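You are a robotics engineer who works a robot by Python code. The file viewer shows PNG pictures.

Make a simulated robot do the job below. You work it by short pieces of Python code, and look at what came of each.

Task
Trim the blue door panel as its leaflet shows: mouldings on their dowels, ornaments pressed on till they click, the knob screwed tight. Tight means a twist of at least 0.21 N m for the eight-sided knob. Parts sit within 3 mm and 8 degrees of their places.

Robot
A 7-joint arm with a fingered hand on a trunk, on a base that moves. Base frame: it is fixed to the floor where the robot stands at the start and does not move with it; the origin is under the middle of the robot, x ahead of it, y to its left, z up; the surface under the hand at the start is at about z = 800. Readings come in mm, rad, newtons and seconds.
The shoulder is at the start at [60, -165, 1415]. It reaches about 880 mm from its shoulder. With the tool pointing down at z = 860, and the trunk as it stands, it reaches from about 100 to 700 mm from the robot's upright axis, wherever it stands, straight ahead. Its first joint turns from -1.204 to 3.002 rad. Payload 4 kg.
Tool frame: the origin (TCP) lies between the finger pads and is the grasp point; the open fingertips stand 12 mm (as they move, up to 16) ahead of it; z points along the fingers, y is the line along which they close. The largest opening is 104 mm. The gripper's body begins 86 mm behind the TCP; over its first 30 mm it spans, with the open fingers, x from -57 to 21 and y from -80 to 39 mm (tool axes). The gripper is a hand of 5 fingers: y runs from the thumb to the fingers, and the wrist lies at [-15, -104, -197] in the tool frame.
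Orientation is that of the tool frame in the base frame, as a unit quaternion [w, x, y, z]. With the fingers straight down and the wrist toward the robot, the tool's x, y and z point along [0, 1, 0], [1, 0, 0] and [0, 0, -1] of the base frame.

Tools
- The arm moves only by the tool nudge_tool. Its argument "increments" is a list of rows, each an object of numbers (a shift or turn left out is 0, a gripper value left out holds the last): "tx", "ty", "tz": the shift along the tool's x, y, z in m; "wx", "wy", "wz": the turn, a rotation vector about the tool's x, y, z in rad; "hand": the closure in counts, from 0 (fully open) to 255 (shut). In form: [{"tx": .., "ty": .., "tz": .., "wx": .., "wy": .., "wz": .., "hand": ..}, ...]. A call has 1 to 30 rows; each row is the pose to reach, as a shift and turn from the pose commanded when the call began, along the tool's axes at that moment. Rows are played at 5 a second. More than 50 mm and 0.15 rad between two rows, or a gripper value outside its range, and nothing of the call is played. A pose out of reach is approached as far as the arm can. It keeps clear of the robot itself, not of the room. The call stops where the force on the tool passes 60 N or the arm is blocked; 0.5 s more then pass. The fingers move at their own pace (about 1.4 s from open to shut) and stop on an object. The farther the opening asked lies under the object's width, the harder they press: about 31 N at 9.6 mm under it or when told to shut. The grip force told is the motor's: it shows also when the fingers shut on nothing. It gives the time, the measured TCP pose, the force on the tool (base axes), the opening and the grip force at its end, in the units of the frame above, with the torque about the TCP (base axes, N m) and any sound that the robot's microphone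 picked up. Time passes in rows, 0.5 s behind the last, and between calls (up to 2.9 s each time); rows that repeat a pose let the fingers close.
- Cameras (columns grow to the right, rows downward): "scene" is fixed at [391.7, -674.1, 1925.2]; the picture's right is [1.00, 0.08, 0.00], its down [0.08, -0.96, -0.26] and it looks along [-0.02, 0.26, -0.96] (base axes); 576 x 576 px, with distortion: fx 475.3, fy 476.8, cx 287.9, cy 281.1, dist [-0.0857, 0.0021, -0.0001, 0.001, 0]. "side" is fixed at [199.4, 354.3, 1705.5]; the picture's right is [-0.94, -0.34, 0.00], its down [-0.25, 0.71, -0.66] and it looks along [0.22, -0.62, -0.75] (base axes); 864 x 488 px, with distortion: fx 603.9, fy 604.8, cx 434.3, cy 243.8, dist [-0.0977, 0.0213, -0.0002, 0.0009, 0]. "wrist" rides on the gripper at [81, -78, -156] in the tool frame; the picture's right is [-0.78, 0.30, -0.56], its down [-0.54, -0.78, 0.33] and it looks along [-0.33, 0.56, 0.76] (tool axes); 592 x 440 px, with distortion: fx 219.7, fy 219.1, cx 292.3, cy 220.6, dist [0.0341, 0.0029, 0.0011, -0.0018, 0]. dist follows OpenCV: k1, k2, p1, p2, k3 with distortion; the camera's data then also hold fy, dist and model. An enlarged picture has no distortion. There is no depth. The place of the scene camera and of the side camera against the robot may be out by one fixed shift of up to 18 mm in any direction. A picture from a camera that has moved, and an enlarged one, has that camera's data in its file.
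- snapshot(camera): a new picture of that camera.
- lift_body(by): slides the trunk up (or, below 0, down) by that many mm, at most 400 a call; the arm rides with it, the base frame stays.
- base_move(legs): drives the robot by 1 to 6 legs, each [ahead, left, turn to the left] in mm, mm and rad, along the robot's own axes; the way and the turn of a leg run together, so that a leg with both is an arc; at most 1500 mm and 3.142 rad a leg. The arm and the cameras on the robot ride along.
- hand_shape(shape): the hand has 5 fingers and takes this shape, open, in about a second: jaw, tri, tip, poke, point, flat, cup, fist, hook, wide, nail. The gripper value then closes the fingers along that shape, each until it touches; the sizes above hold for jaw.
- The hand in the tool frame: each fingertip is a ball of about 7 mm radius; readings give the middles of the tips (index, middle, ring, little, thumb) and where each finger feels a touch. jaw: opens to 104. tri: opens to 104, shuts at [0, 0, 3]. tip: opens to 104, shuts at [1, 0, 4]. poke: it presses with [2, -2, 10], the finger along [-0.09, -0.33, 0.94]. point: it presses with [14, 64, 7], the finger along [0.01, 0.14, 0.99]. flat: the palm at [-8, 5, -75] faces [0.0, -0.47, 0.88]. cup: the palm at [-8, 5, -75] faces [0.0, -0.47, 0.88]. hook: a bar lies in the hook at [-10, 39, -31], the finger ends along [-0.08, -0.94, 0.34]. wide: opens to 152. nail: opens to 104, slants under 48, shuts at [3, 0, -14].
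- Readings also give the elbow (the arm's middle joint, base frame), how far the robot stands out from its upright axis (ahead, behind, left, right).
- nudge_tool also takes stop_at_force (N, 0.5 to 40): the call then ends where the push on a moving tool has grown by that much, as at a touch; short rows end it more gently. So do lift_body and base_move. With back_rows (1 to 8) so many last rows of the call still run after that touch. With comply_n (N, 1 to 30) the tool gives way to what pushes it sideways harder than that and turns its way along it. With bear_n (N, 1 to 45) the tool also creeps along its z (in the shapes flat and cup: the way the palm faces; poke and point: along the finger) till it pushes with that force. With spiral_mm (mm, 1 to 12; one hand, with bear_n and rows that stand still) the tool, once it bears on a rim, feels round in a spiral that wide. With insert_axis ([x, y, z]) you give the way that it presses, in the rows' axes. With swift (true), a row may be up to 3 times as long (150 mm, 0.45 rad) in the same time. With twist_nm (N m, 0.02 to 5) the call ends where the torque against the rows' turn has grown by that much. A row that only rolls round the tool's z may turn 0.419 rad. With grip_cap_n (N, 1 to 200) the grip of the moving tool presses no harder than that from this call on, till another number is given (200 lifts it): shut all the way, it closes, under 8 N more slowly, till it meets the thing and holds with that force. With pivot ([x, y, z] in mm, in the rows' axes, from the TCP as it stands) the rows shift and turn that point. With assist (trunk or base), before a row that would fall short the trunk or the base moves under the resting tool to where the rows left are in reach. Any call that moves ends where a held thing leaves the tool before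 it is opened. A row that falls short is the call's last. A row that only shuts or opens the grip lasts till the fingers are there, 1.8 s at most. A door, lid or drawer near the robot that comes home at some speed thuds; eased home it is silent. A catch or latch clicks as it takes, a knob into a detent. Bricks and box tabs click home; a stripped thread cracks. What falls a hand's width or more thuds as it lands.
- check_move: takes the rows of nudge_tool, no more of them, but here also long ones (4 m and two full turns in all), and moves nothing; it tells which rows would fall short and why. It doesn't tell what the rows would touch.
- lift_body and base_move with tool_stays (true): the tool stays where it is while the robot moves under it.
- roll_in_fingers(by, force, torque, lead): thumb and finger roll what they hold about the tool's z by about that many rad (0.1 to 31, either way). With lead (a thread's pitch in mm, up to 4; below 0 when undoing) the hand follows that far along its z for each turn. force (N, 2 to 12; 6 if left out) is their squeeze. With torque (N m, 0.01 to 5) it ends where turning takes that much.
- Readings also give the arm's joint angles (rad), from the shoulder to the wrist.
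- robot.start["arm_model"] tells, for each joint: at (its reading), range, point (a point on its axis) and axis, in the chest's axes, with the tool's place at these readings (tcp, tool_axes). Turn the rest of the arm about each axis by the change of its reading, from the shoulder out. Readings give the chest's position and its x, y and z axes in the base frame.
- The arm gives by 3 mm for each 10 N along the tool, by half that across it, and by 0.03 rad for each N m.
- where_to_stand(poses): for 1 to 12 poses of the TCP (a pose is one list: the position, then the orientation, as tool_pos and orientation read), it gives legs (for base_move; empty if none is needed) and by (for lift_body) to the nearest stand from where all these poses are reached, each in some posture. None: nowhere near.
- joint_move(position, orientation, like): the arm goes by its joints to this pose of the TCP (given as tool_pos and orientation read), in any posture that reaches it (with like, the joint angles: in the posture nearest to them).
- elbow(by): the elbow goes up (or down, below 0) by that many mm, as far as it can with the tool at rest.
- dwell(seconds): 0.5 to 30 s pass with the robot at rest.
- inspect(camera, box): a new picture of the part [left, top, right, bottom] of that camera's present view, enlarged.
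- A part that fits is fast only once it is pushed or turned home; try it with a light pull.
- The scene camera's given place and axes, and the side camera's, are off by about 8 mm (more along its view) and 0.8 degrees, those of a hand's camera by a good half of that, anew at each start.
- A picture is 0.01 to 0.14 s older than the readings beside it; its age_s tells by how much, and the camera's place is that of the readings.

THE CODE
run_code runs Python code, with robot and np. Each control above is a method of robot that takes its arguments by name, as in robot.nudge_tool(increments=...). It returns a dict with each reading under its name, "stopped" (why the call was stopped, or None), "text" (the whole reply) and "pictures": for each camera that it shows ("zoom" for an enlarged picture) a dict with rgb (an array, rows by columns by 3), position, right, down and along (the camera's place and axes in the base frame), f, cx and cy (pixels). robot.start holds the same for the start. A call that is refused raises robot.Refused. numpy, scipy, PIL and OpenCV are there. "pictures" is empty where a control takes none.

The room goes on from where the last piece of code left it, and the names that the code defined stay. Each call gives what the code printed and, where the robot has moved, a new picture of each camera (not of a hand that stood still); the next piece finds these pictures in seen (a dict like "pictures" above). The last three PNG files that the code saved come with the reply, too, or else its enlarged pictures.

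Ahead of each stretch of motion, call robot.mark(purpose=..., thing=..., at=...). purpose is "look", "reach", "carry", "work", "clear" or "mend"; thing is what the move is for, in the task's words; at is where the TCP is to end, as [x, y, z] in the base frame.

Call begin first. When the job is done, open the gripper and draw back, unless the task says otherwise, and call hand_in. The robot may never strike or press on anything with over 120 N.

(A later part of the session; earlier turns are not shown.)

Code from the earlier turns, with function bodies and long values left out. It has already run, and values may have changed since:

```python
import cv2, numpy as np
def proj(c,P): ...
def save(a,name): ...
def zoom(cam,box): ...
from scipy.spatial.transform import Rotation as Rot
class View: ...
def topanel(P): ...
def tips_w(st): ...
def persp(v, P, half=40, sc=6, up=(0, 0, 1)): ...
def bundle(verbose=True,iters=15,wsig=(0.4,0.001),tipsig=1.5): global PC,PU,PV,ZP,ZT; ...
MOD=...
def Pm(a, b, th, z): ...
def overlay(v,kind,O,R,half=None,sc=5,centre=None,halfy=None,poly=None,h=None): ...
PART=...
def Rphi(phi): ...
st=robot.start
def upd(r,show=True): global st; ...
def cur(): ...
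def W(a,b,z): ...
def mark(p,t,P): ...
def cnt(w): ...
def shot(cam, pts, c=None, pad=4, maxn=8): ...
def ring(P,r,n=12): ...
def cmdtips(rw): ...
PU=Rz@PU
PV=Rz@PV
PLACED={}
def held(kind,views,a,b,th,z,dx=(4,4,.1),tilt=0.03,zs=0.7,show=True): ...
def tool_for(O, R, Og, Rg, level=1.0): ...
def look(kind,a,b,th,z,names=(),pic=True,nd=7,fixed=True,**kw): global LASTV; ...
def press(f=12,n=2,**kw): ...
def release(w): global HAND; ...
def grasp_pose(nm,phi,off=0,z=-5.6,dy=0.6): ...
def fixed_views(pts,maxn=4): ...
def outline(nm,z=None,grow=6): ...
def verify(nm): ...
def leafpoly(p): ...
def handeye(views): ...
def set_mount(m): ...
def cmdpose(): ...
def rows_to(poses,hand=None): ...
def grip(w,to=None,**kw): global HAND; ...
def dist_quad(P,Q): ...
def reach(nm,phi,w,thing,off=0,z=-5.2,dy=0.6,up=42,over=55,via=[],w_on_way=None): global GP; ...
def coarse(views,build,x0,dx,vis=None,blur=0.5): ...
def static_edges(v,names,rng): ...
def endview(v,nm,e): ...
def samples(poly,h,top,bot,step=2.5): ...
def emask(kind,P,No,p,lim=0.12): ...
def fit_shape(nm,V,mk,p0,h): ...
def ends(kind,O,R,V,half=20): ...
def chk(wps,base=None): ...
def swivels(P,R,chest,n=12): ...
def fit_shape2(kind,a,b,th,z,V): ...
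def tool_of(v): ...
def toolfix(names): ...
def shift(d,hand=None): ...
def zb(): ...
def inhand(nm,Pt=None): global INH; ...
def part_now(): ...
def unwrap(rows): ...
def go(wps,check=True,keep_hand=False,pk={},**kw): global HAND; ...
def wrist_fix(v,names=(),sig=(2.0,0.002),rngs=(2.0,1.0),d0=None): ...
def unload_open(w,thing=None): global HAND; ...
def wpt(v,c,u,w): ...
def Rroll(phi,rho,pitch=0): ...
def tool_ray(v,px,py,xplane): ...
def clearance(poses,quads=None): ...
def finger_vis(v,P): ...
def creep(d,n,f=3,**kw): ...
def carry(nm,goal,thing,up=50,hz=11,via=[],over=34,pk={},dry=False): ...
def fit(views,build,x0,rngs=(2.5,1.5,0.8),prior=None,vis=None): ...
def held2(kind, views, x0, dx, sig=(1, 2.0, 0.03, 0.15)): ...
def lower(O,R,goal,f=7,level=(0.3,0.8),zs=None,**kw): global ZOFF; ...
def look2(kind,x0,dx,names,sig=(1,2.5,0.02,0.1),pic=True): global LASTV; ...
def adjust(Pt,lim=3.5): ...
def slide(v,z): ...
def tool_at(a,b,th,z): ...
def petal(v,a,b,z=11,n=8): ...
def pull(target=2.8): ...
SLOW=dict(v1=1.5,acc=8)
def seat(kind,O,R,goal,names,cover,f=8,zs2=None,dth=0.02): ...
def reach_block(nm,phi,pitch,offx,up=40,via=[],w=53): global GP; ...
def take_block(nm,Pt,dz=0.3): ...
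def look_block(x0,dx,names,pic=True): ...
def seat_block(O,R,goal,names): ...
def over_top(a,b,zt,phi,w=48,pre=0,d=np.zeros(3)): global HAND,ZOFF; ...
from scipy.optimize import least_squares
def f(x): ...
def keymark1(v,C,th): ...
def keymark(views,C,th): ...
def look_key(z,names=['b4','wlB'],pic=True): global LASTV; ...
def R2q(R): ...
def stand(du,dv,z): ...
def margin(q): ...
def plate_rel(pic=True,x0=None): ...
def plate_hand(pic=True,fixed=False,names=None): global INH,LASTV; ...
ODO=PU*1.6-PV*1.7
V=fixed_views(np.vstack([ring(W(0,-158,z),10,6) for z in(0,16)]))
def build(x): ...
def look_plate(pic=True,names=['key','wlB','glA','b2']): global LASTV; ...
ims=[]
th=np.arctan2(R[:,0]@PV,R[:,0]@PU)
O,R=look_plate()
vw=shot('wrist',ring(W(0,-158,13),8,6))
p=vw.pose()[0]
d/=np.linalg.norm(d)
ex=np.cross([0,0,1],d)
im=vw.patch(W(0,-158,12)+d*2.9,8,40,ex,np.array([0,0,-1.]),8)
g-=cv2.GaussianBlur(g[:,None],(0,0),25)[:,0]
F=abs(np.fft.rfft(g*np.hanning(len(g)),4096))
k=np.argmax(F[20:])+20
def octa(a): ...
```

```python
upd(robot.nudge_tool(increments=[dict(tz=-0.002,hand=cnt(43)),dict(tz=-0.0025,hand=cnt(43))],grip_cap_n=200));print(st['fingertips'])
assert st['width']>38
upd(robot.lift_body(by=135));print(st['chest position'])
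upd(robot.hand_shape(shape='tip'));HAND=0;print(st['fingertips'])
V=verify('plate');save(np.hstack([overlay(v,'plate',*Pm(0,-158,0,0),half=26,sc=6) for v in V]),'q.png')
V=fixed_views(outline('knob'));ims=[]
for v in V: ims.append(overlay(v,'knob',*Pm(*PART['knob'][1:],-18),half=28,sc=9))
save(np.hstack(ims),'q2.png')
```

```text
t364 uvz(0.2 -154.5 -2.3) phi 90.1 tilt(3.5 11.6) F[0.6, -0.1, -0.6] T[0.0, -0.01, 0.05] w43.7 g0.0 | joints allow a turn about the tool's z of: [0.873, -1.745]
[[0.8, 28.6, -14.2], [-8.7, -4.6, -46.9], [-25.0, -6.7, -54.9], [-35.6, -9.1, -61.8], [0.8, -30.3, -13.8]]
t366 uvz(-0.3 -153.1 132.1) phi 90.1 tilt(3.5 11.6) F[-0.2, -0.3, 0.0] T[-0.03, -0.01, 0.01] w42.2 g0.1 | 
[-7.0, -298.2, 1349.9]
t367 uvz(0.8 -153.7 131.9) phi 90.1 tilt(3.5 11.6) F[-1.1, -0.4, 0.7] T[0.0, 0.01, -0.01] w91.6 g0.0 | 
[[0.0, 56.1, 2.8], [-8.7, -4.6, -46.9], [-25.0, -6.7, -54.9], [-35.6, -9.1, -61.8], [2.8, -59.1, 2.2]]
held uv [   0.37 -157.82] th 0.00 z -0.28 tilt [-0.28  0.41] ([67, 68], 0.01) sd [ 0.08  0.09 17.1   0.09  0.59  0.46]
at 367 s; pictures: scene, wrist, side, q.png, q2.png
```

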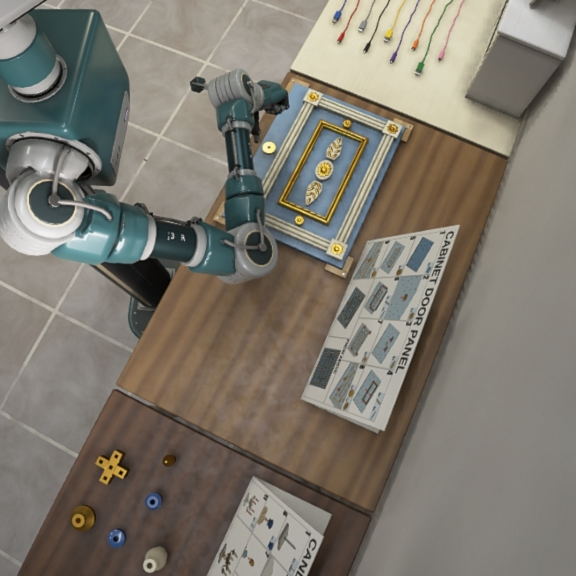

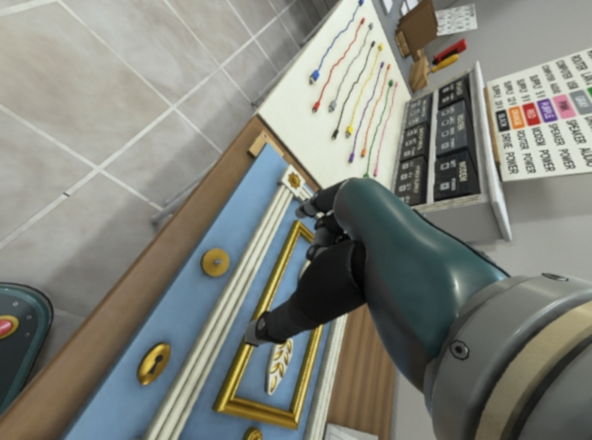

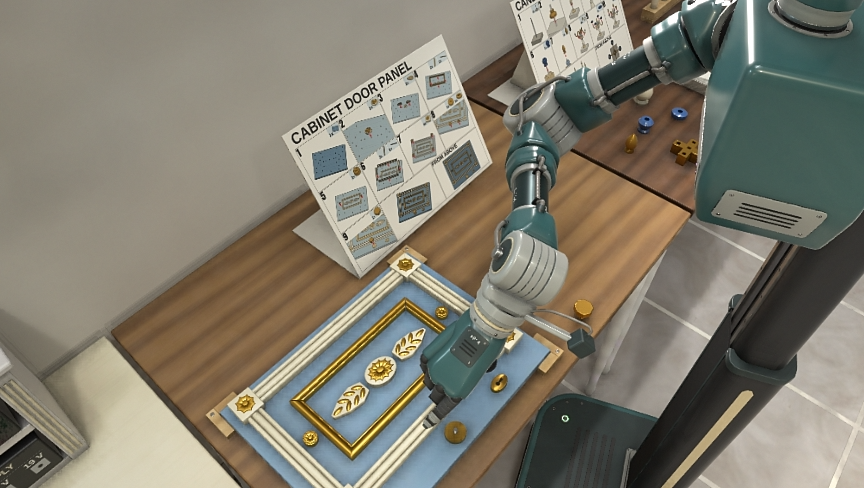

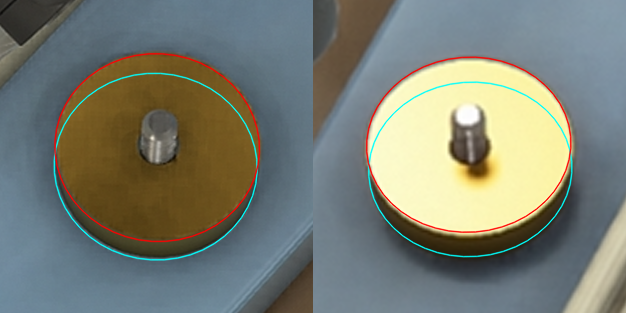

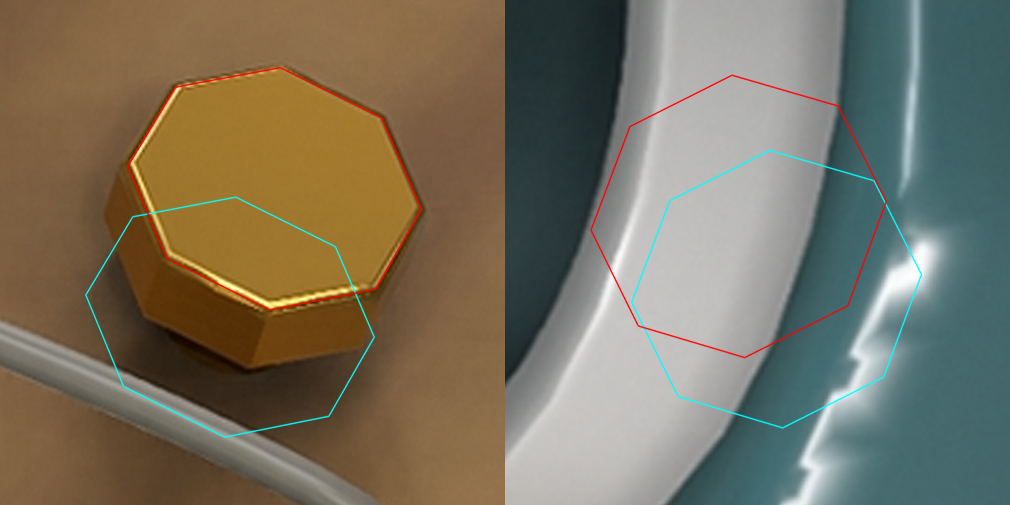

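```python
MOD['knobh']=(octa(15.7)@Rot.from_rotvec([0,0,np.pi/8]).as_matrix()[:2,:2].T,11.8,1,1)
V=[shot('side',outline('knob'))]
def build(x): return (MOD['knobh'][0]*x[4]/15.7,x[3],1,1,*Pm(x[0],x[1],x[2],7.3-x[3]))
x,q,sd=fit(V,build,[326.6,-182.6,.539,11.8,15.7],rngs=(1.2,.8,.6));print(x,np.degrees(x[2]),q)
phk=np.degrees(x[2])+22.5+45;Rk=Rphi(phk);Gk=W(326.6,-182.6,5.2)+ODO*0.7+Rk[:,1]*0.8-Rk[:,0]*1.2;GP=(Gk,Rk)
wps=[(Gk+[0,0,60]-PU*25+PV*10,Rk,cnt(46)),(Gk,Rk,cnt(46))];print(chk(wps))
mark('reach','knob',Gk);go(wps,pk=dict(blend=35,v1=3));print(st['fingertips'])
z=zoom('wrist',[235,215,333,300]);save(z['rgb'],'z.png')
z=zoom('side',[546,285,618,335]);save(z['rgb'],'z2.png')
```

```text
[ 326.11 -182.65    0.52   10.38   15.7 ] 29.894389077883112 ([55], 0.09)
(12, 'every row is in reach')
t370 uvz(327.6 -182.7 4.6) phi 97.3 tilt(0.1 -0.2) F[0.4, 0.9, 0.2] T[-0.03, -0.04, 0.01] w46.4 g0.0 | joints allow a turn about the tool's z of: [2.793, -0.873]
[[-0.3, 30.4, 4.5], [-8.7, -4.6, -46.9], [-25.0, -6.7, -54.9], [-35.8, -8.5, -62.3], [0.2, -30.2, 3.4]]
at 370 s; pictures: scene, wrist, side, z.png, z2.png
```

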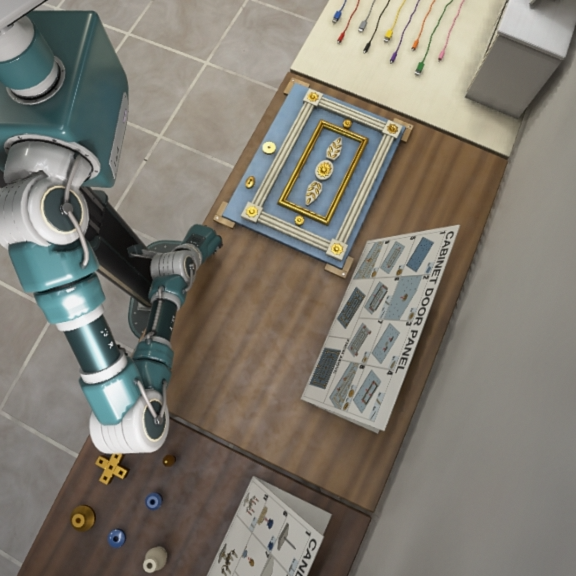

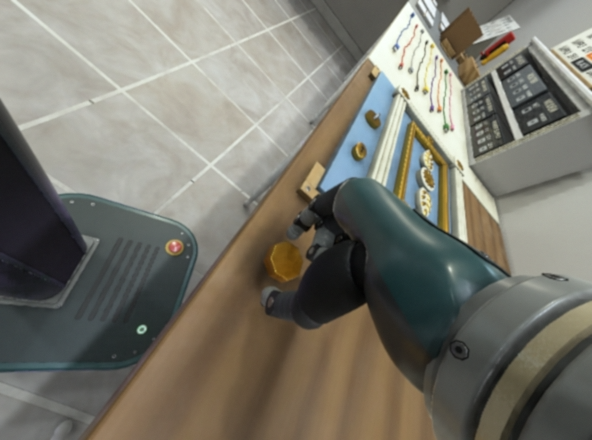

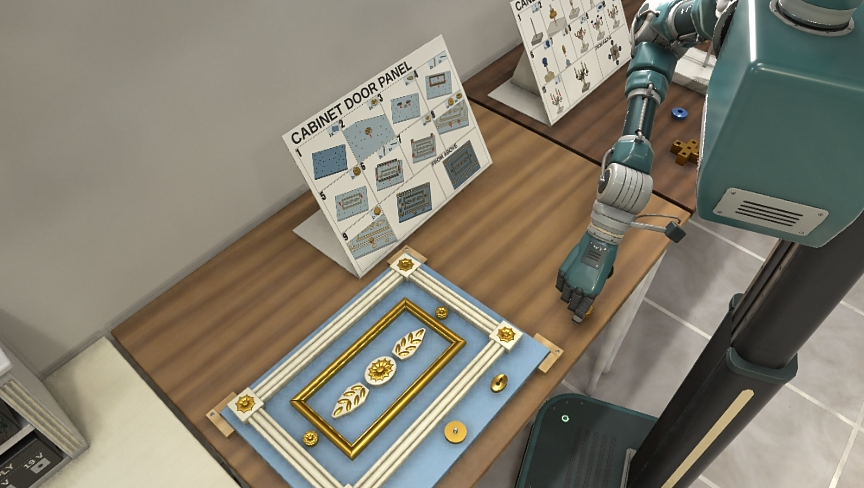

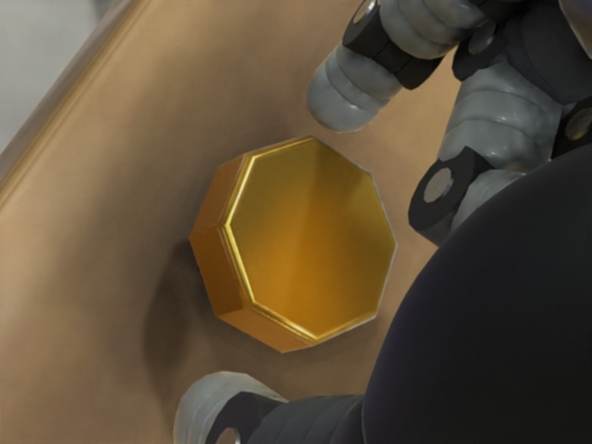

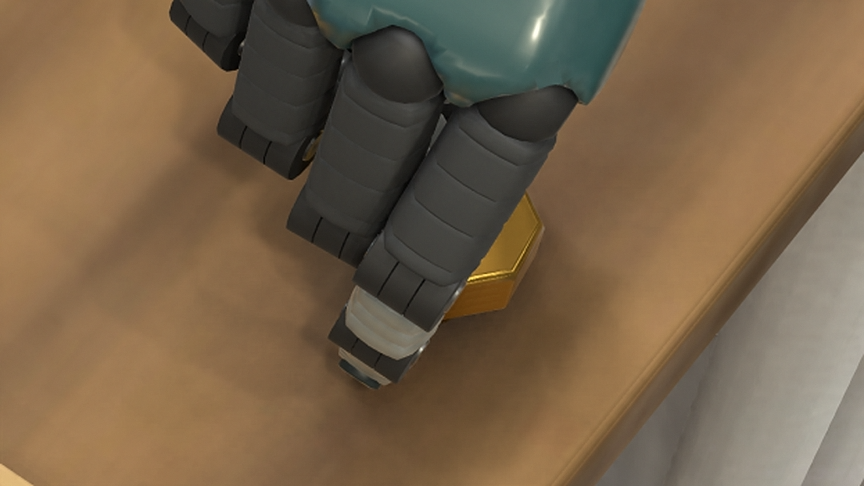

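```python
KP=MOD['knobh'][0]
c=robot.snapshot(camera='wrist')['pictures']['wrist'];vw=shot('wrist',ring(W(327,-183,2),26,10),c,maxn=8);P0,R0=tool_of(vw)
def build(x): return (KP*x[5]/15.7,x[4],1,1,*Pm(x[0],x[1],x[2],x[3]))
x0=[327.5,-183.5,.53,-4.3,10.8,15.7]
x=coarse([vw],build,x0,[4,4,.08,1.5,1,1e-3],vis=finger_vis);x,q,sd=fit([vw],build,x,rngs=(1.,.7,.5),prior=lambda y:[(y[3]+y[4]-6.5)*0.3,(y[5]-15.7)*1],vis=finger_vis)
print(x,np.degrees(x[2]),q,sd);O,R=build(x)[4:];print('head centre in tool',R0.T@(O+[0,0,x[4]/2]-P0),'tool',topanel(P0)-[0,0,ZP])
im=overlay(vw,'knobh',O,R,half=36,sc=8,poly=KP*x[5]/15.7,h=x[4]);save(im,'q.png')
```

```text
[ 325.04 -179.53    0.53   -6.93   12.28   15.7 ] 30.524458396241762 ([47], 0.04) [0.44 0.3  0.02 0.99 0.35 0.3 ]
head centre in tool [-1.85  0.65  5.8 ] tool [ 325.93 -181.26    5.01]
at 370 s; pictures: q.png
```

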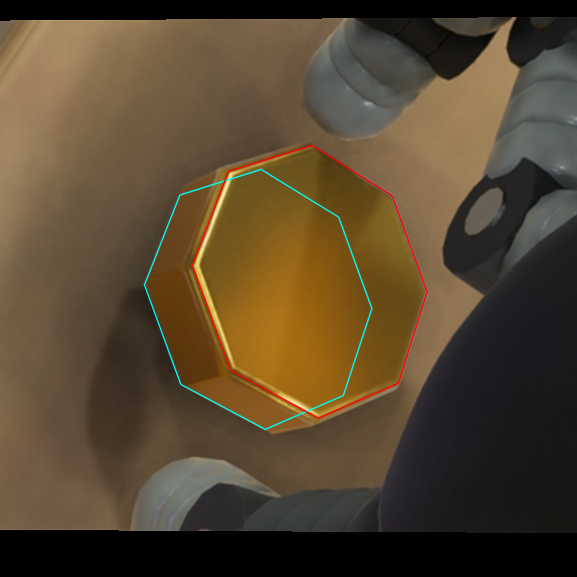

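```python
zk=zoom('wrist',[235,215,333,300]);tk=View('wrist',[zk]).tiles()[0]
top=[(246,152),(222,224),(243,307),(313,345),(378,318),(398,244),(373,174),(313,136)];bot=[(216,172),(189,236),(216,317),(282,353)]
def kv(x,z):
    t=x[2]+np.arange(8)*np.pi/4;return np.array([W(x[0]+x[3]/np.cos(np.pi/8)*np.cos(a),x[1]+x[3]/np.cos(np.pi/8)*np.sin(a),z) for a in t])
def f(x):
    A=proj(tk,kv(x,6.5));B=proj(tk,kv(x,6.5-x[4]))
    return np.concatenate([A[np.argmin(np.linalg.norm(A-p,axis=1))]-p for p in top]+[B[np.argmin(np.linalg.norm(B-p,axis=1))]-p for p in bot])
s=least_squares(f,[326,-181,.53,15.7,11]);x=s.x;print(x,np.degrees(x[2]),abs(s.fun).max())
print('head centre in tool',R0.T@(W(x[0],x[1],6.5-x[4]/2)-P0))
im=zk['rgb'].copy()
for z in(6.5,6.5-x[4]): cv2.polylines(im,[np.round(proj(tk,kv(x,z))*16).astype(np.int32)],True,(255,0,0),1,cv2.LINE_AA,4)
for p in tips_w(st)[[0,4]]: cv2.circle(im,tuple(np.round(proj(tk,p[None])[0]).astype(int)),4,(0,255,0),1)
save(im,'q.png')
```

```text
[ 326.05 -180.12    0.53   16.1    10.38] 30.20693972798706 4.12615745569866
head centre in tool [-1.13 -0.27  3.69]
at 370 s; pictures: q.png
```

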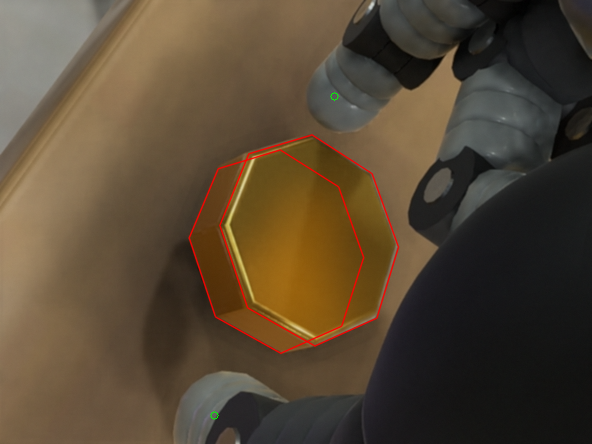

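```python
MOD['knobh']=(KP*16.05/15.7,10.4,1,1);KP=MOD['knobh'][0]
Pc,Rc=cmdpose();grip(21,to=(Pc-Rc[:,0]*1.5,Rc));print(st['fingertips'])
KH=(R0.T@(W(x[0],x[1],6.5-10.4)-P0)+[1.5,0,0],R0.T@Pm(0,0,x[2],0)[1])   # head bottom in tool
def knob_hand(pic=True,names=None,fixed=False,dx=(1.5,1.5,1,.06,.06,.06)):
    global LASTV
    c=robot.snapshot(camera='wrist')['pictures']['wrist'];v0=View('wrist',[c]);P0,R0=tool_of(v0);Og=P0+R0@KH[0]
    pts=ring(Og+[0,0,5],25,10)
    if names: 
        ex=np.vstack([outline('key'),outline('b2'),outline('plate'),[W(u,-129,5) for u in(-100,-60,40,60,80,100)],[W(u,-70,5) for u in(-70,40,70,100)]]);pts=np.vstack([pts,ex[finger_vis(v0,ex)]])
    vw=shot('wrist',pts,c,maxn=16)
    if names: wrist_fix(vw,names)
    P1,R1=tool_of(vw);Og=P1+R1@KH[0];Rg=R1@KH[1];V=[vw]+(fixed_views(ring(Og+[0,0,4],20,8)) if fixed else [])
    def build(x): return (KP,10.4,1,1,Og+x[:3],Rot.from_rotvec(x[3:6]).as_matrix()@Rg)
    x=coarse(V,build,np.zeros(6),dx,vis=finger_vis);x,q,sd=fit(V,build,x,rngs=(.8,.6,.4),prior=lambda y:np.r_[y[:3]*0.15,y[3:]*2.0],vis=finger_vis)
    O,R=build(x)[4:];print('head',topanel(O)-[0,0,ZP],'th %.1f normal uv %.1f %.1f'%(np.degrees(np.arctan2(R[:,0]@PV,R[:,0]@PU)),R[:,2]@PU*57,R[:,2]@PV*57),q,sd,'in tool',R1.T@(O-P1),'tool nominal',topanel(P0)-[0,0,ZP],'fixed',topanel(P1)-[0,0,ZP])
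    if pic: save(np.hstack([overlay(v,'knobh',O,R,half=28,sc=7) for v in V]),'q.png')
    LASTV=V;return O,R,P1,R1
O,R,P1,R1=knob_hand(fixed=False)
```

```text
t372 uvz(328.4 -181.3 4.9) phi 97.3 tilt(0.1 -0.2) F[0.4, -0.9, 0.6] T[-0.03, 0.04, 0.02] w25.2 g18.5 | touch: [[1.1, 16.8, 3.9], -, -, -, [-0.7, -15.2, 1.6]] ; joints allow a turn about the tool's z of: [2.793, -0.873]
[[0.6, 20.8, 4.3], [-9.3, -3.6, -55.4], [-24.8, -6.6, -62.4], [-35.5, -7.1, -67.3], [0.2, -20.0, 2.2]]
head [ 327.99 -181.44   -3.59] th 32.0 normal uv -1.8 3.4 ([33], 0.01) [0.58 0.52 0.98 0.03 0.01 0.02] in tool [ 1.46 -0.44  8.25] tool nominal [ 327.36 -180.01    4.65] fixed [ 327.36 -180.01    4.65]
at 372 s; pictures: scene, wrist, side, q.png
```

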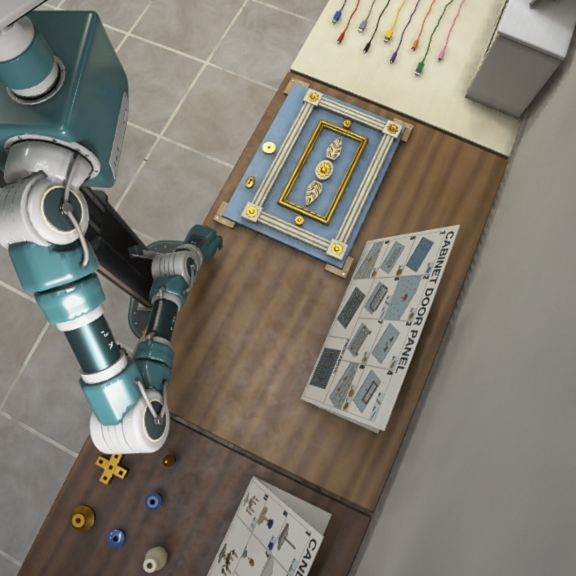

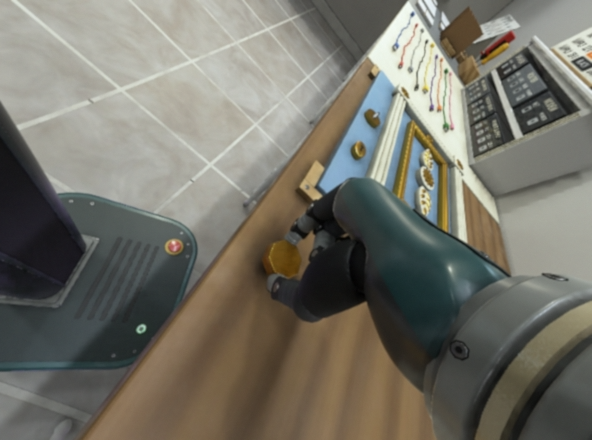

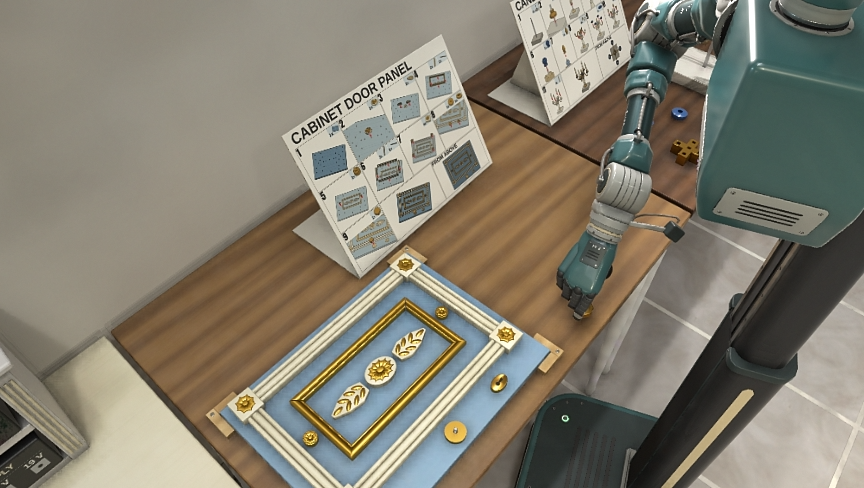

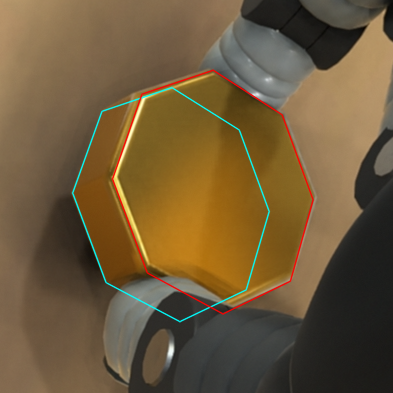

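```python
zk0=zoom('wrist',[235,215,333,300]);save(zk0['rgb'],'z0.png')
Pc,Rc=cmdpose();Rh=Rphi(100);foot=np.array([0.9,-0.4,22.8])
G=W(0,-158,25)+PU*1.2+PV*0.8-Rh@foot;mark('carry','knob',G-[0,0,8])
go([(Pc+[0,0,60],Rc),(G+[0,0,22]+PU*12,Rh),(G,Rh)],keep_hand=True,pk=dict(blend=28,**{k:v for k,v in SLOW.items() if k!='blend'}));print(st['fingertips'])
zk=zoom('wrist',[235,215,333,300]);save(zk['rgb'],'z.png')
zs_=zoom('side',[420,398,492,448]);save(zs_['rgb'],'z2.png')
```

```text
t375 uvz(3.0 -155.5 47.5) phi 100.0 tilt(-0.2 -0.2) F[0.9, 0.4, -1.2] T[0.0, 0.01, -0.01] w26.8 g18.4 | touch: [[0.1, 17.8, 3.4], -, -, -, [0.0, -15.4, 3.2]] ; joints allow a turn about the tool's z of: [1.222, -1.571]
[[0.1, 20.3, 3.5], [-9.6, -2.4, -59.2], [-24.1, -4.0, -66.7], [-36.7, -5.9, -69.6], [1.4, -21.4, 2.8]]
at 375 s; pictures: scene, wrist, side, z0.png, z.png, z2.png
```

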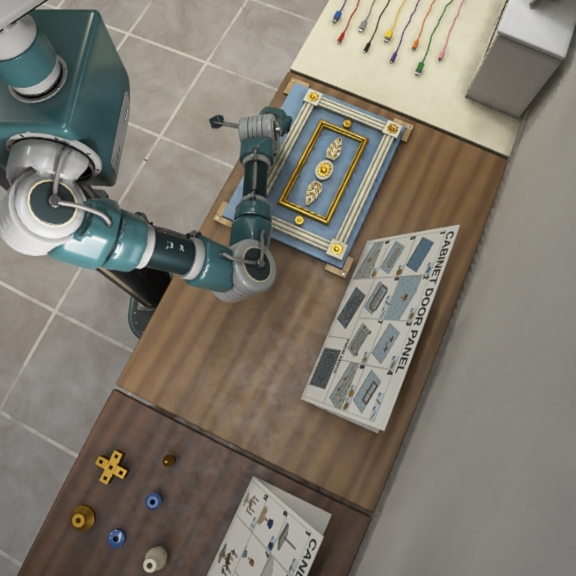

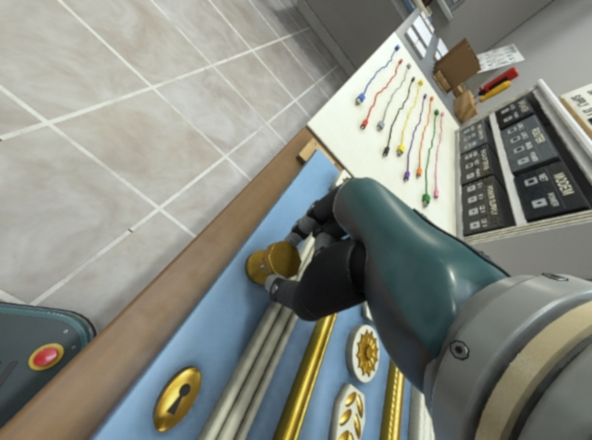

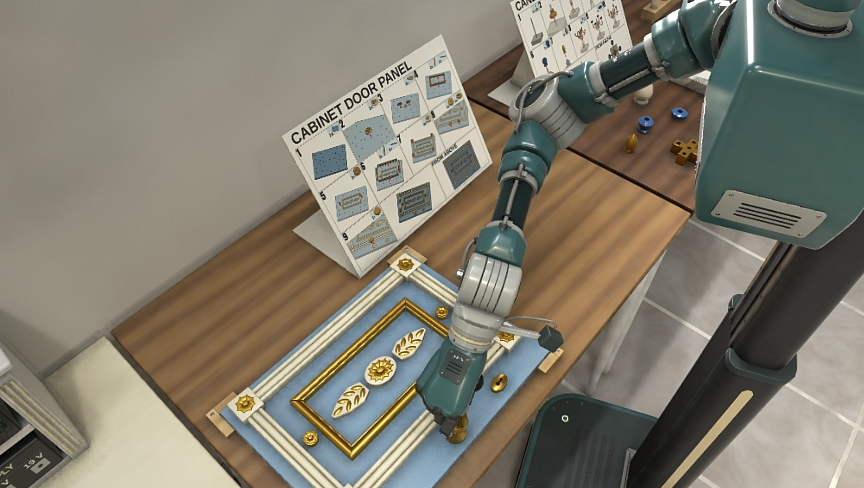

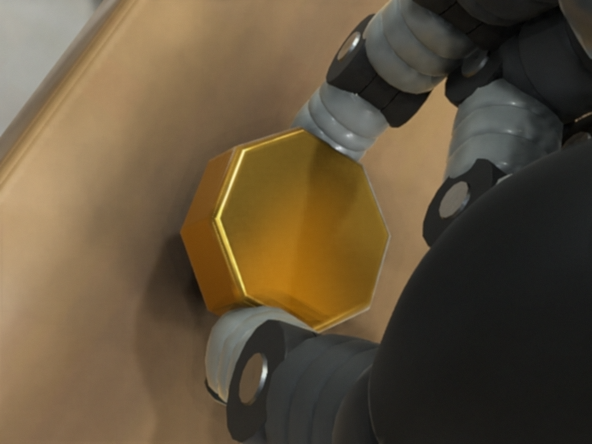

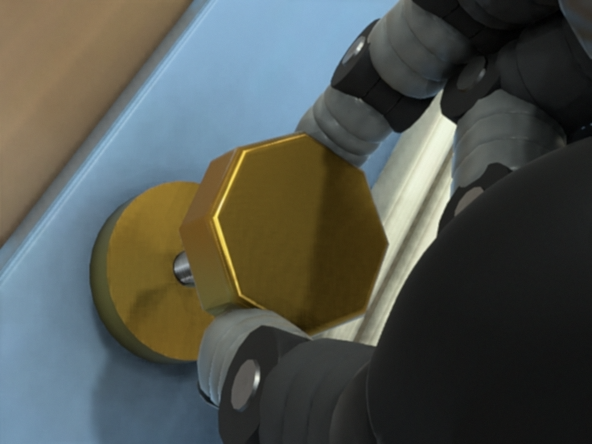

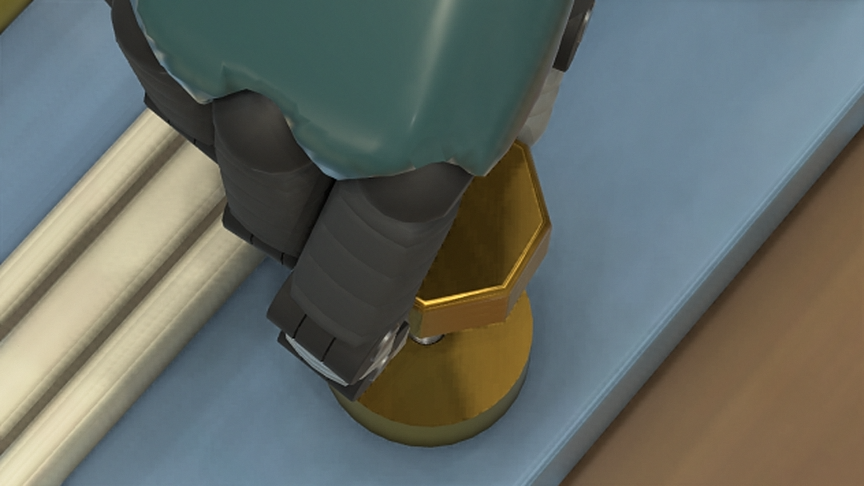

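```python
PART['plate']=['plate',0.3,-157.85,0]
def kverts(O,R,z,a=16.05):
    t=np.arange(8)*np.pi/4;r=a/np.cos(np.pi/8);return O+np.c_[r*np.cos(t),r*np.sin(t),np.full(8,z)]@R.T
def wfix(names=['plate','key','wlB','glA']):
    c=robot.snapshot(camera='wrist')['pictures']['wrist'];v0=View('wrist',[c]);P0,R0=tool_of(v0)
    ex=np.vstack([outline('key'),outline('b2'),outline('plate'),[W(u,-129,5) for u in(-100,-60,40,60,80,100)],[W(u,-70,5) for u in(-70,40,70,100)]])
    vw=shot('wrist',np.vstack([ring(P0+R0[:,2]*4,25,10),ex[finger_vis(v0,ex)]]),c,maxn=16);wrist_fix(vw,names);return vw
vw=wfix();P1,R1=tool_of(vw);print('tool fixed',topanel(P1)-[0,0,ZP],'cmd',topanel(cmdpose()[0])-[0,0,ZP])
vs=shot('side',ring(W(0,-158,35),26,10))
Cc=P1+R1@[0.9,-0.4,4]
imw,prw=persp(vw,Cc+[0,0,-6],32,12);ims,prs=persp(vs,Cc+[0,0,-6],32,12)
O0=P1+R1@np.array([1.2,-.4,8.6]);R0k=R1@KH[1]
def draw(O,R):
    out=[]
    for im,pr in((imw,prw),(ims,prs)):
        im=im.copy()
        for z in(0,10.4):
            for p in pr(kverts(O,R,z))[0]: cv2.circle(im,tuple(np.round(p*16).astype(int)),40,(255,0,0) if z else (0,255,255),1,cv2.LINE_AA,4)
        for z,r in((0,17),(8,17),(8,3)): 
            for p in pr(ring(W(.3*(r>5),-158+.15*(r>5),z),r,16))[0]: cv2.circle(im,tuple(np.round(p*16).astype(int)),16,(0,255,0),1,cv2.LINE_AA,4)
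        out.append(im)
    save(out[0],'q.png');save(out[1],'q2.png')
draw(O0,R0k);print(topanel(O0)-[0,0,ZP])
```

```text
wrist fix: dowels [] edges 161 med 0.20 [ 0.31 -1.93  0.01 -0.37  1.15 -0.08]
tool fixed [   0.46 -156.71   46.91] cmd [   0.45 -156.24   47.03]
[   1.03 -157.85   38.31]
at 375 s; pictures: scene, wrist, side, q.png, q2.png
```

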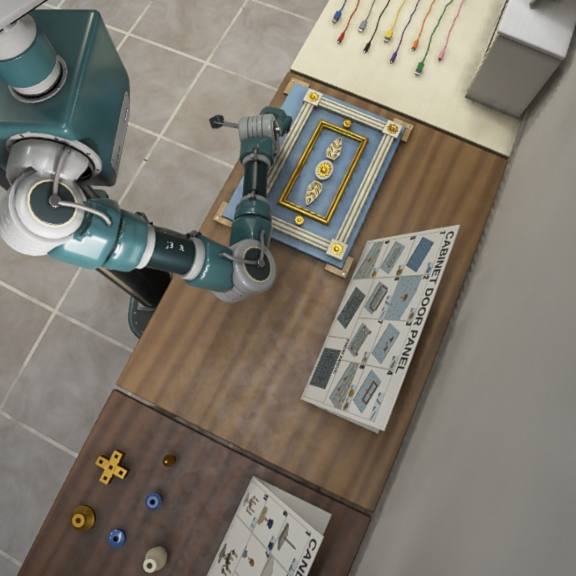

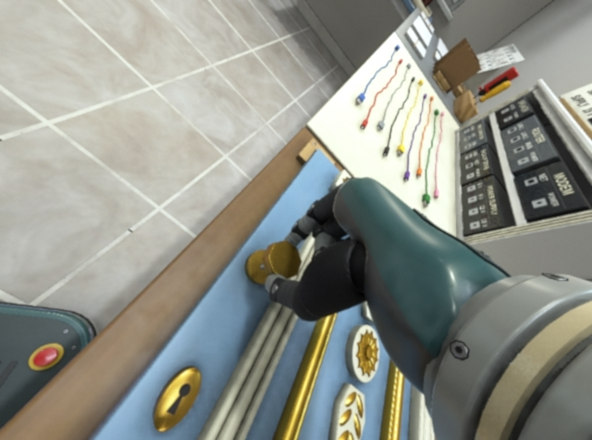

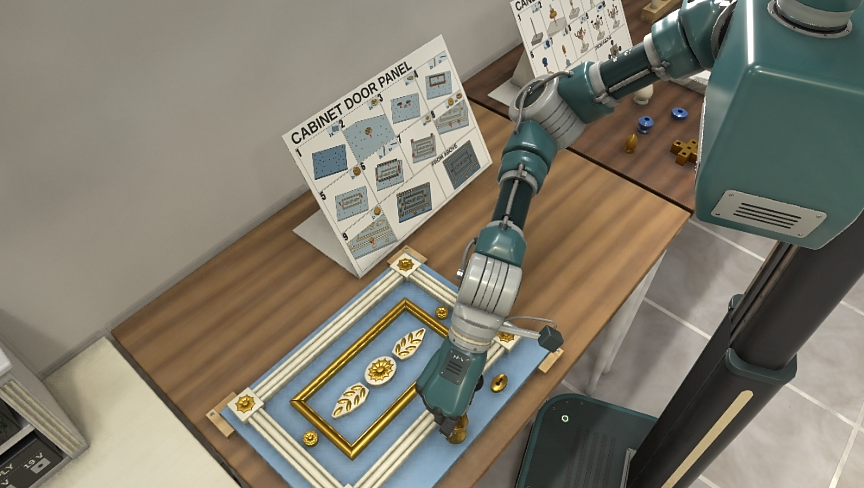

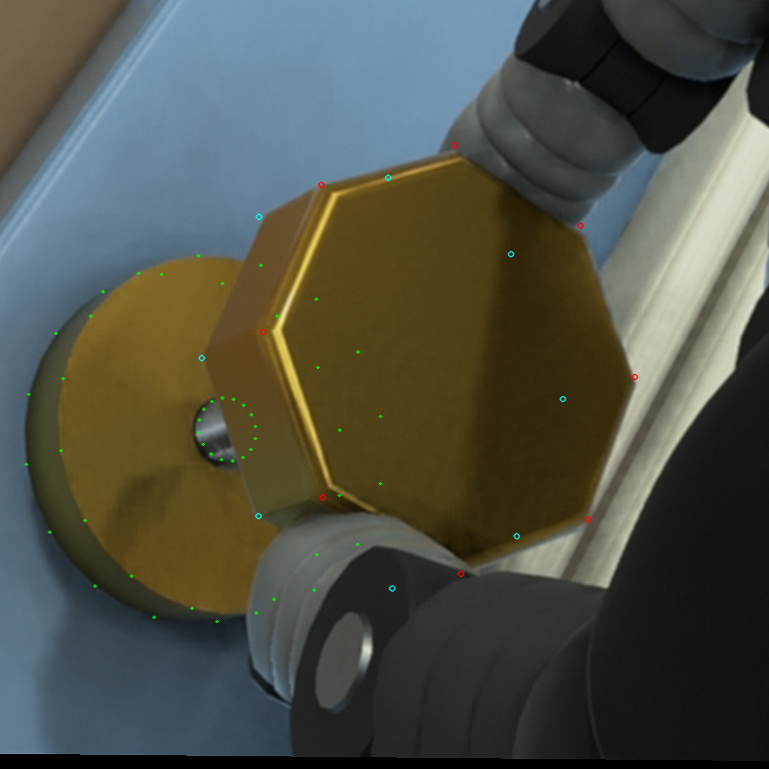

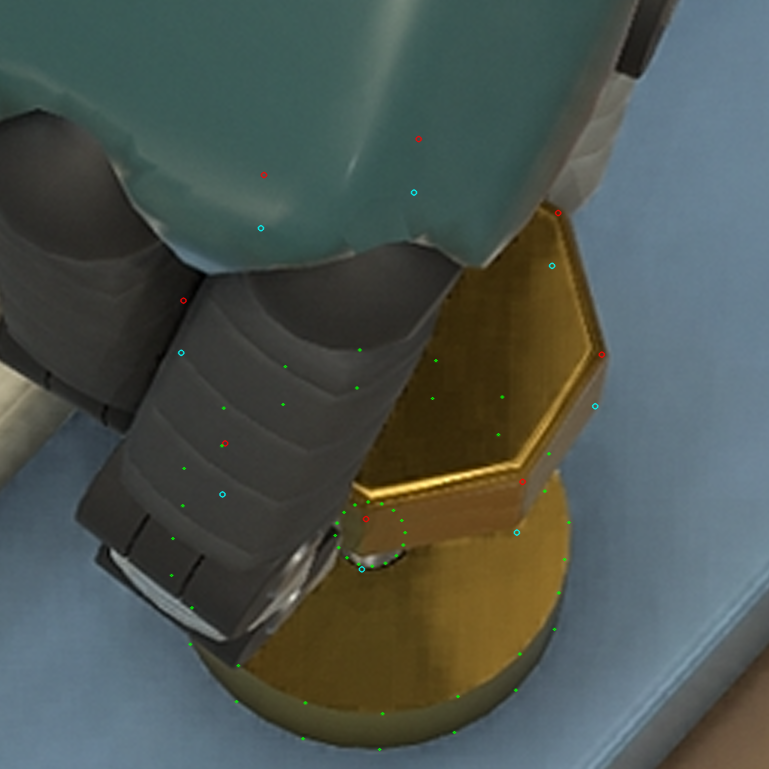

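```python
cw=[(10.4,p) for p in[(322,187),(265,335),(590,520),(636,382),(584,233),(455,152)]]+[(0,p) for p in[(263,220),(203,360),(258,519)]]
cs=[(10.4,p) for p in[(566,213),(607,357),(526,476),(368,504)]]+[(0,p) for p in[(520,528),(363,556)]]
def pose(x): return O0+x[:3],Rot.from_rotvec(x[3:6]).as_matrix()@R0k
def f(x):
    O,R=pose(x);r=[]
    for pr,cl in((prw,cw),(prs,cs)):
        for z,p in cl:
            A=pr(kverts(O,R,z,x[6]))[0];r.append(A[np.argmin(np.linalg.norm(A-p,axis=1))]-p)
    return np.concatenate(r)
s=least_squares(f,[0,0,0,0,0,0,16.05]);O,R=pose(s.x);Fo=O-R[:,2]*14.1
print('a',s.x[6],'res',s.fun.round(1));print('head',topanel(O)-[0,0,ZP],'normal',R[:,2]@PU*57,R[:,2]@PV*57,'foot',topanel(Fo)-[0,0,ZP]);draw(O,R)
KH=(R1.T@(O-P1),R1.T@R);print(KH[0],R1.T@(Fo-P1))
```

```text
a 15.816518312781836 res [-0.5  0.9 -4.1 -3.2 -2.6  2.5  0.3 -0.3 -1.  -1.6  0.9 -1.7 -0.6  1.3  0.1 -0.6 -0.1 -3.1 -0.4 -2.8 -1.5 -5.3 -1.1 -0.6  2.   3.6 -4.7 -3.3 -1.   0.7]
head [   1.62 -157.78   39.15] normal 0.7156672137055425 -1.7920013396555357 foot [   1.44 -157.33   25.06]
[ 1.23 -0.99  7.76] [ 0.73 -0.95 21.85]
at 375 s; pictures: q.png, q2.png
```

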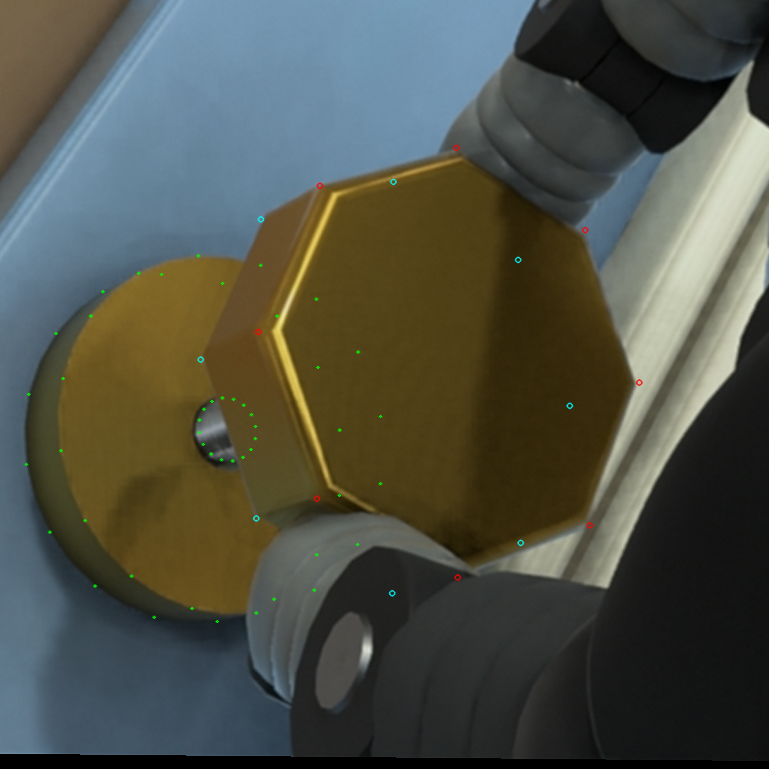

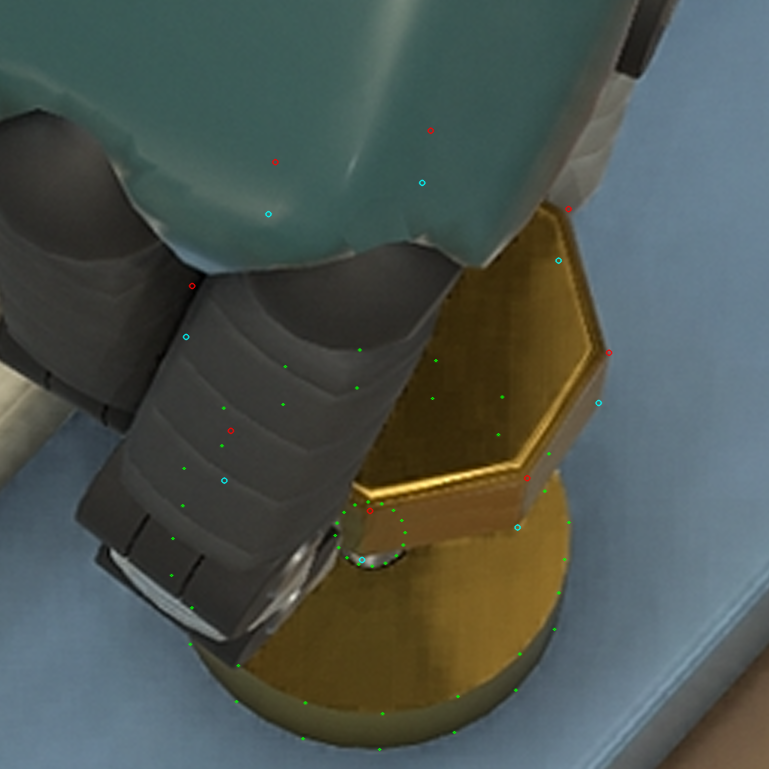

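```python
KF=R1.T@(Fo-P1);KR=R1.T@R
def knob_now(pic=True):
    global LASTV,imw,prw,ims,prs
    vw=wfix();P1,R1=tool_of(vw);Fo=P1+R1@KF;R=R1@KR;LASTV=[vw]
    print('foot',topanel(Fo)-[0,0,ZP],'normal %.1f %.1f'%(R[:,2]@PU*57,R[:,2]@PV*57),'tool',topanel(P1)-[0,0,ZP])
    if pic:
        vs=shot('side',ring(Fo+[0,0,12],28,10));Cc=Fo+[0,0,12];imw,prw=persp(vw,Cc,30,9);ims,prs=persp(vs,Cc,30,9);out=[]
        for im,pr in((imw,prw),(ims,prs)):
            im=im.copy()
            for z in(14.1,24.5):
                for p in pr(kverts(Fo,R,z,15.85))[0]: cv2.circle(im,tuple(np.round(p*16).astype(int)),36,(255,0,0) if z>20 else (0,255,255),1,cv2.LINE_AA,4)
            for z,r in((0,17),(8,17)): 
                for p in pr(ring(W(.3,-157.85,z),r,16))[0]: cv2.circle(im,tuple(np.round(p*16).astype(int)),16,(0,255,0),1,cv2.LINE_AA,4)
            out.append(im)
        save(np.hstack(out),'q.png')
    return Fo,R
LASTV=[vw];mark('work','knob',W(0,-157,31))
th=np.arctan2(R[:,0]@PV,R[:,0]@PU)
lower(Fo,R,(0.1,-157.95,th),level=(0.5,0.5),zs=[23.5,21.5,20.2],f=2.5)
Fo,R=knob_now()
```

```text
t376 uvz(0.2 -157.8 42.3) phi 100.0 tilt(0.2 -1.1) F[-0.7, 1.3, -1.0] T[0.01, -0.01, 0.02] w26.8 g18.5 | touch: [[-0.3, 15.5, 3.8], -, -, -, [-0.3, -16.9, 2.8]] ; joints allow a turn about the tool's z of: [1.222, -1.571]
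   part bottom at 20.0
wrist fix: dowels [] edges 140 med 0.27 [-0.12 -1.31 -0.58 -1.05  1.25 -0.49]
foot [  -1.04 -158.6    20.79] normal 0.3 -0.8 tool [  -2.16 -157.61   42.62]
at 376 s; pictures: scene, wrist, side, q.png
```

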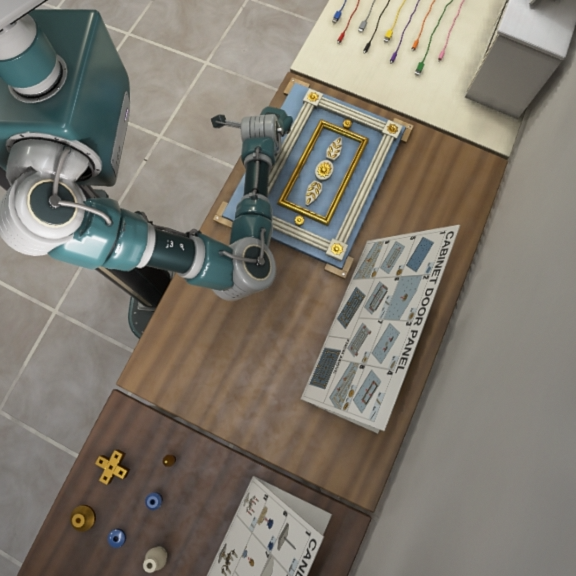

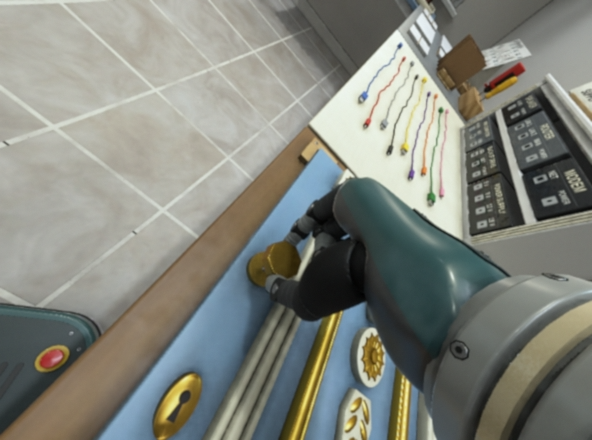

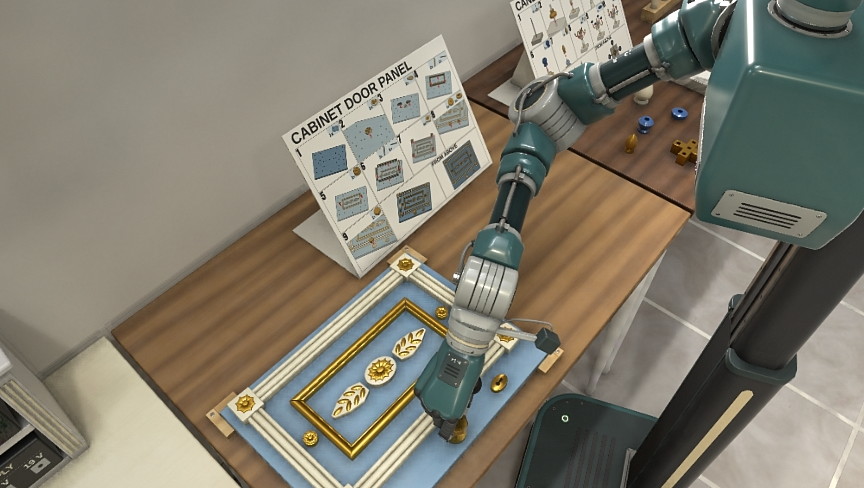

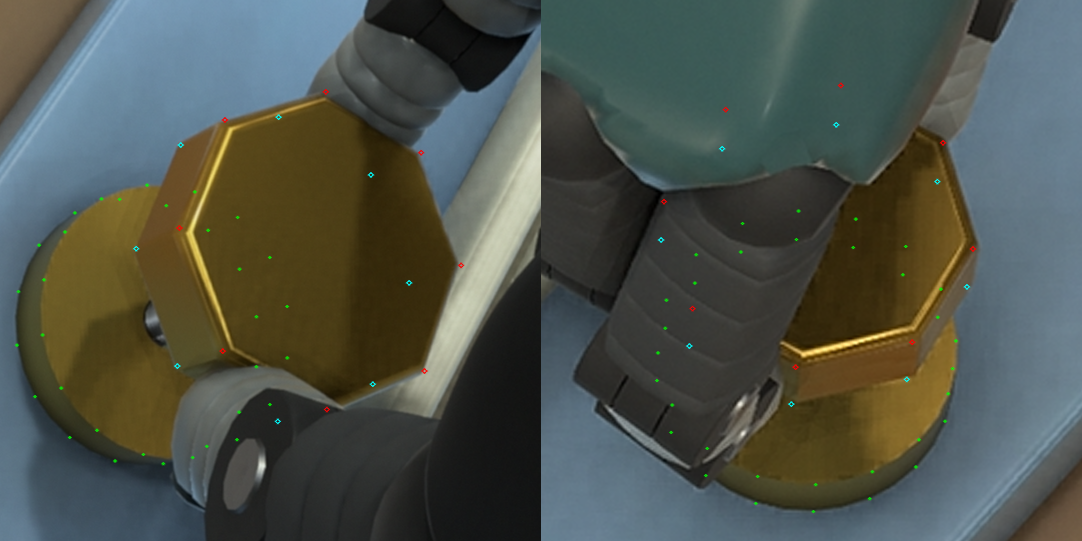

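```python
th=np.arctan2(R[:,0]@PV,R[:,0]@PU)
lower(Fo,R,(-0.35,-158.1,th),level=(0,0),zs=[20,19,18,17,16,15,14,13,12,11,10],f=3.5)
Fo,R=knob_now()
```

```text
t379 uvz(0.1 -154.6 35.1) phi 100.1 tilt(0.3 -1.1) F[0.8, -1.0, 0.8] T[-0.06, 0.01, -0.01] w26.7 g17.1 | touch: [[1.0, 16.3, 4.3], -, -, -, [1.0, -15.5, 2.2]] ; joints allow a turn about the tool's z of: [1.222, -1.571] ; stopped in row 10: the force on the tool changed by as much as was asked; the commanded pose now lies on the row's line, as far along as the tool got
   part bottom at 12.5
wrist fix: dowels [] edges 131 med 0.69 [-1.47 -1.29  1.46 -1.63  1.86  0.05]
foot [  -0.19 -156.04   10.86] normal 0.2 -0.9 tool [  -1.37 -155.06   32.69]
at 379 s; pictures: scene, wrist, side, q.png
```

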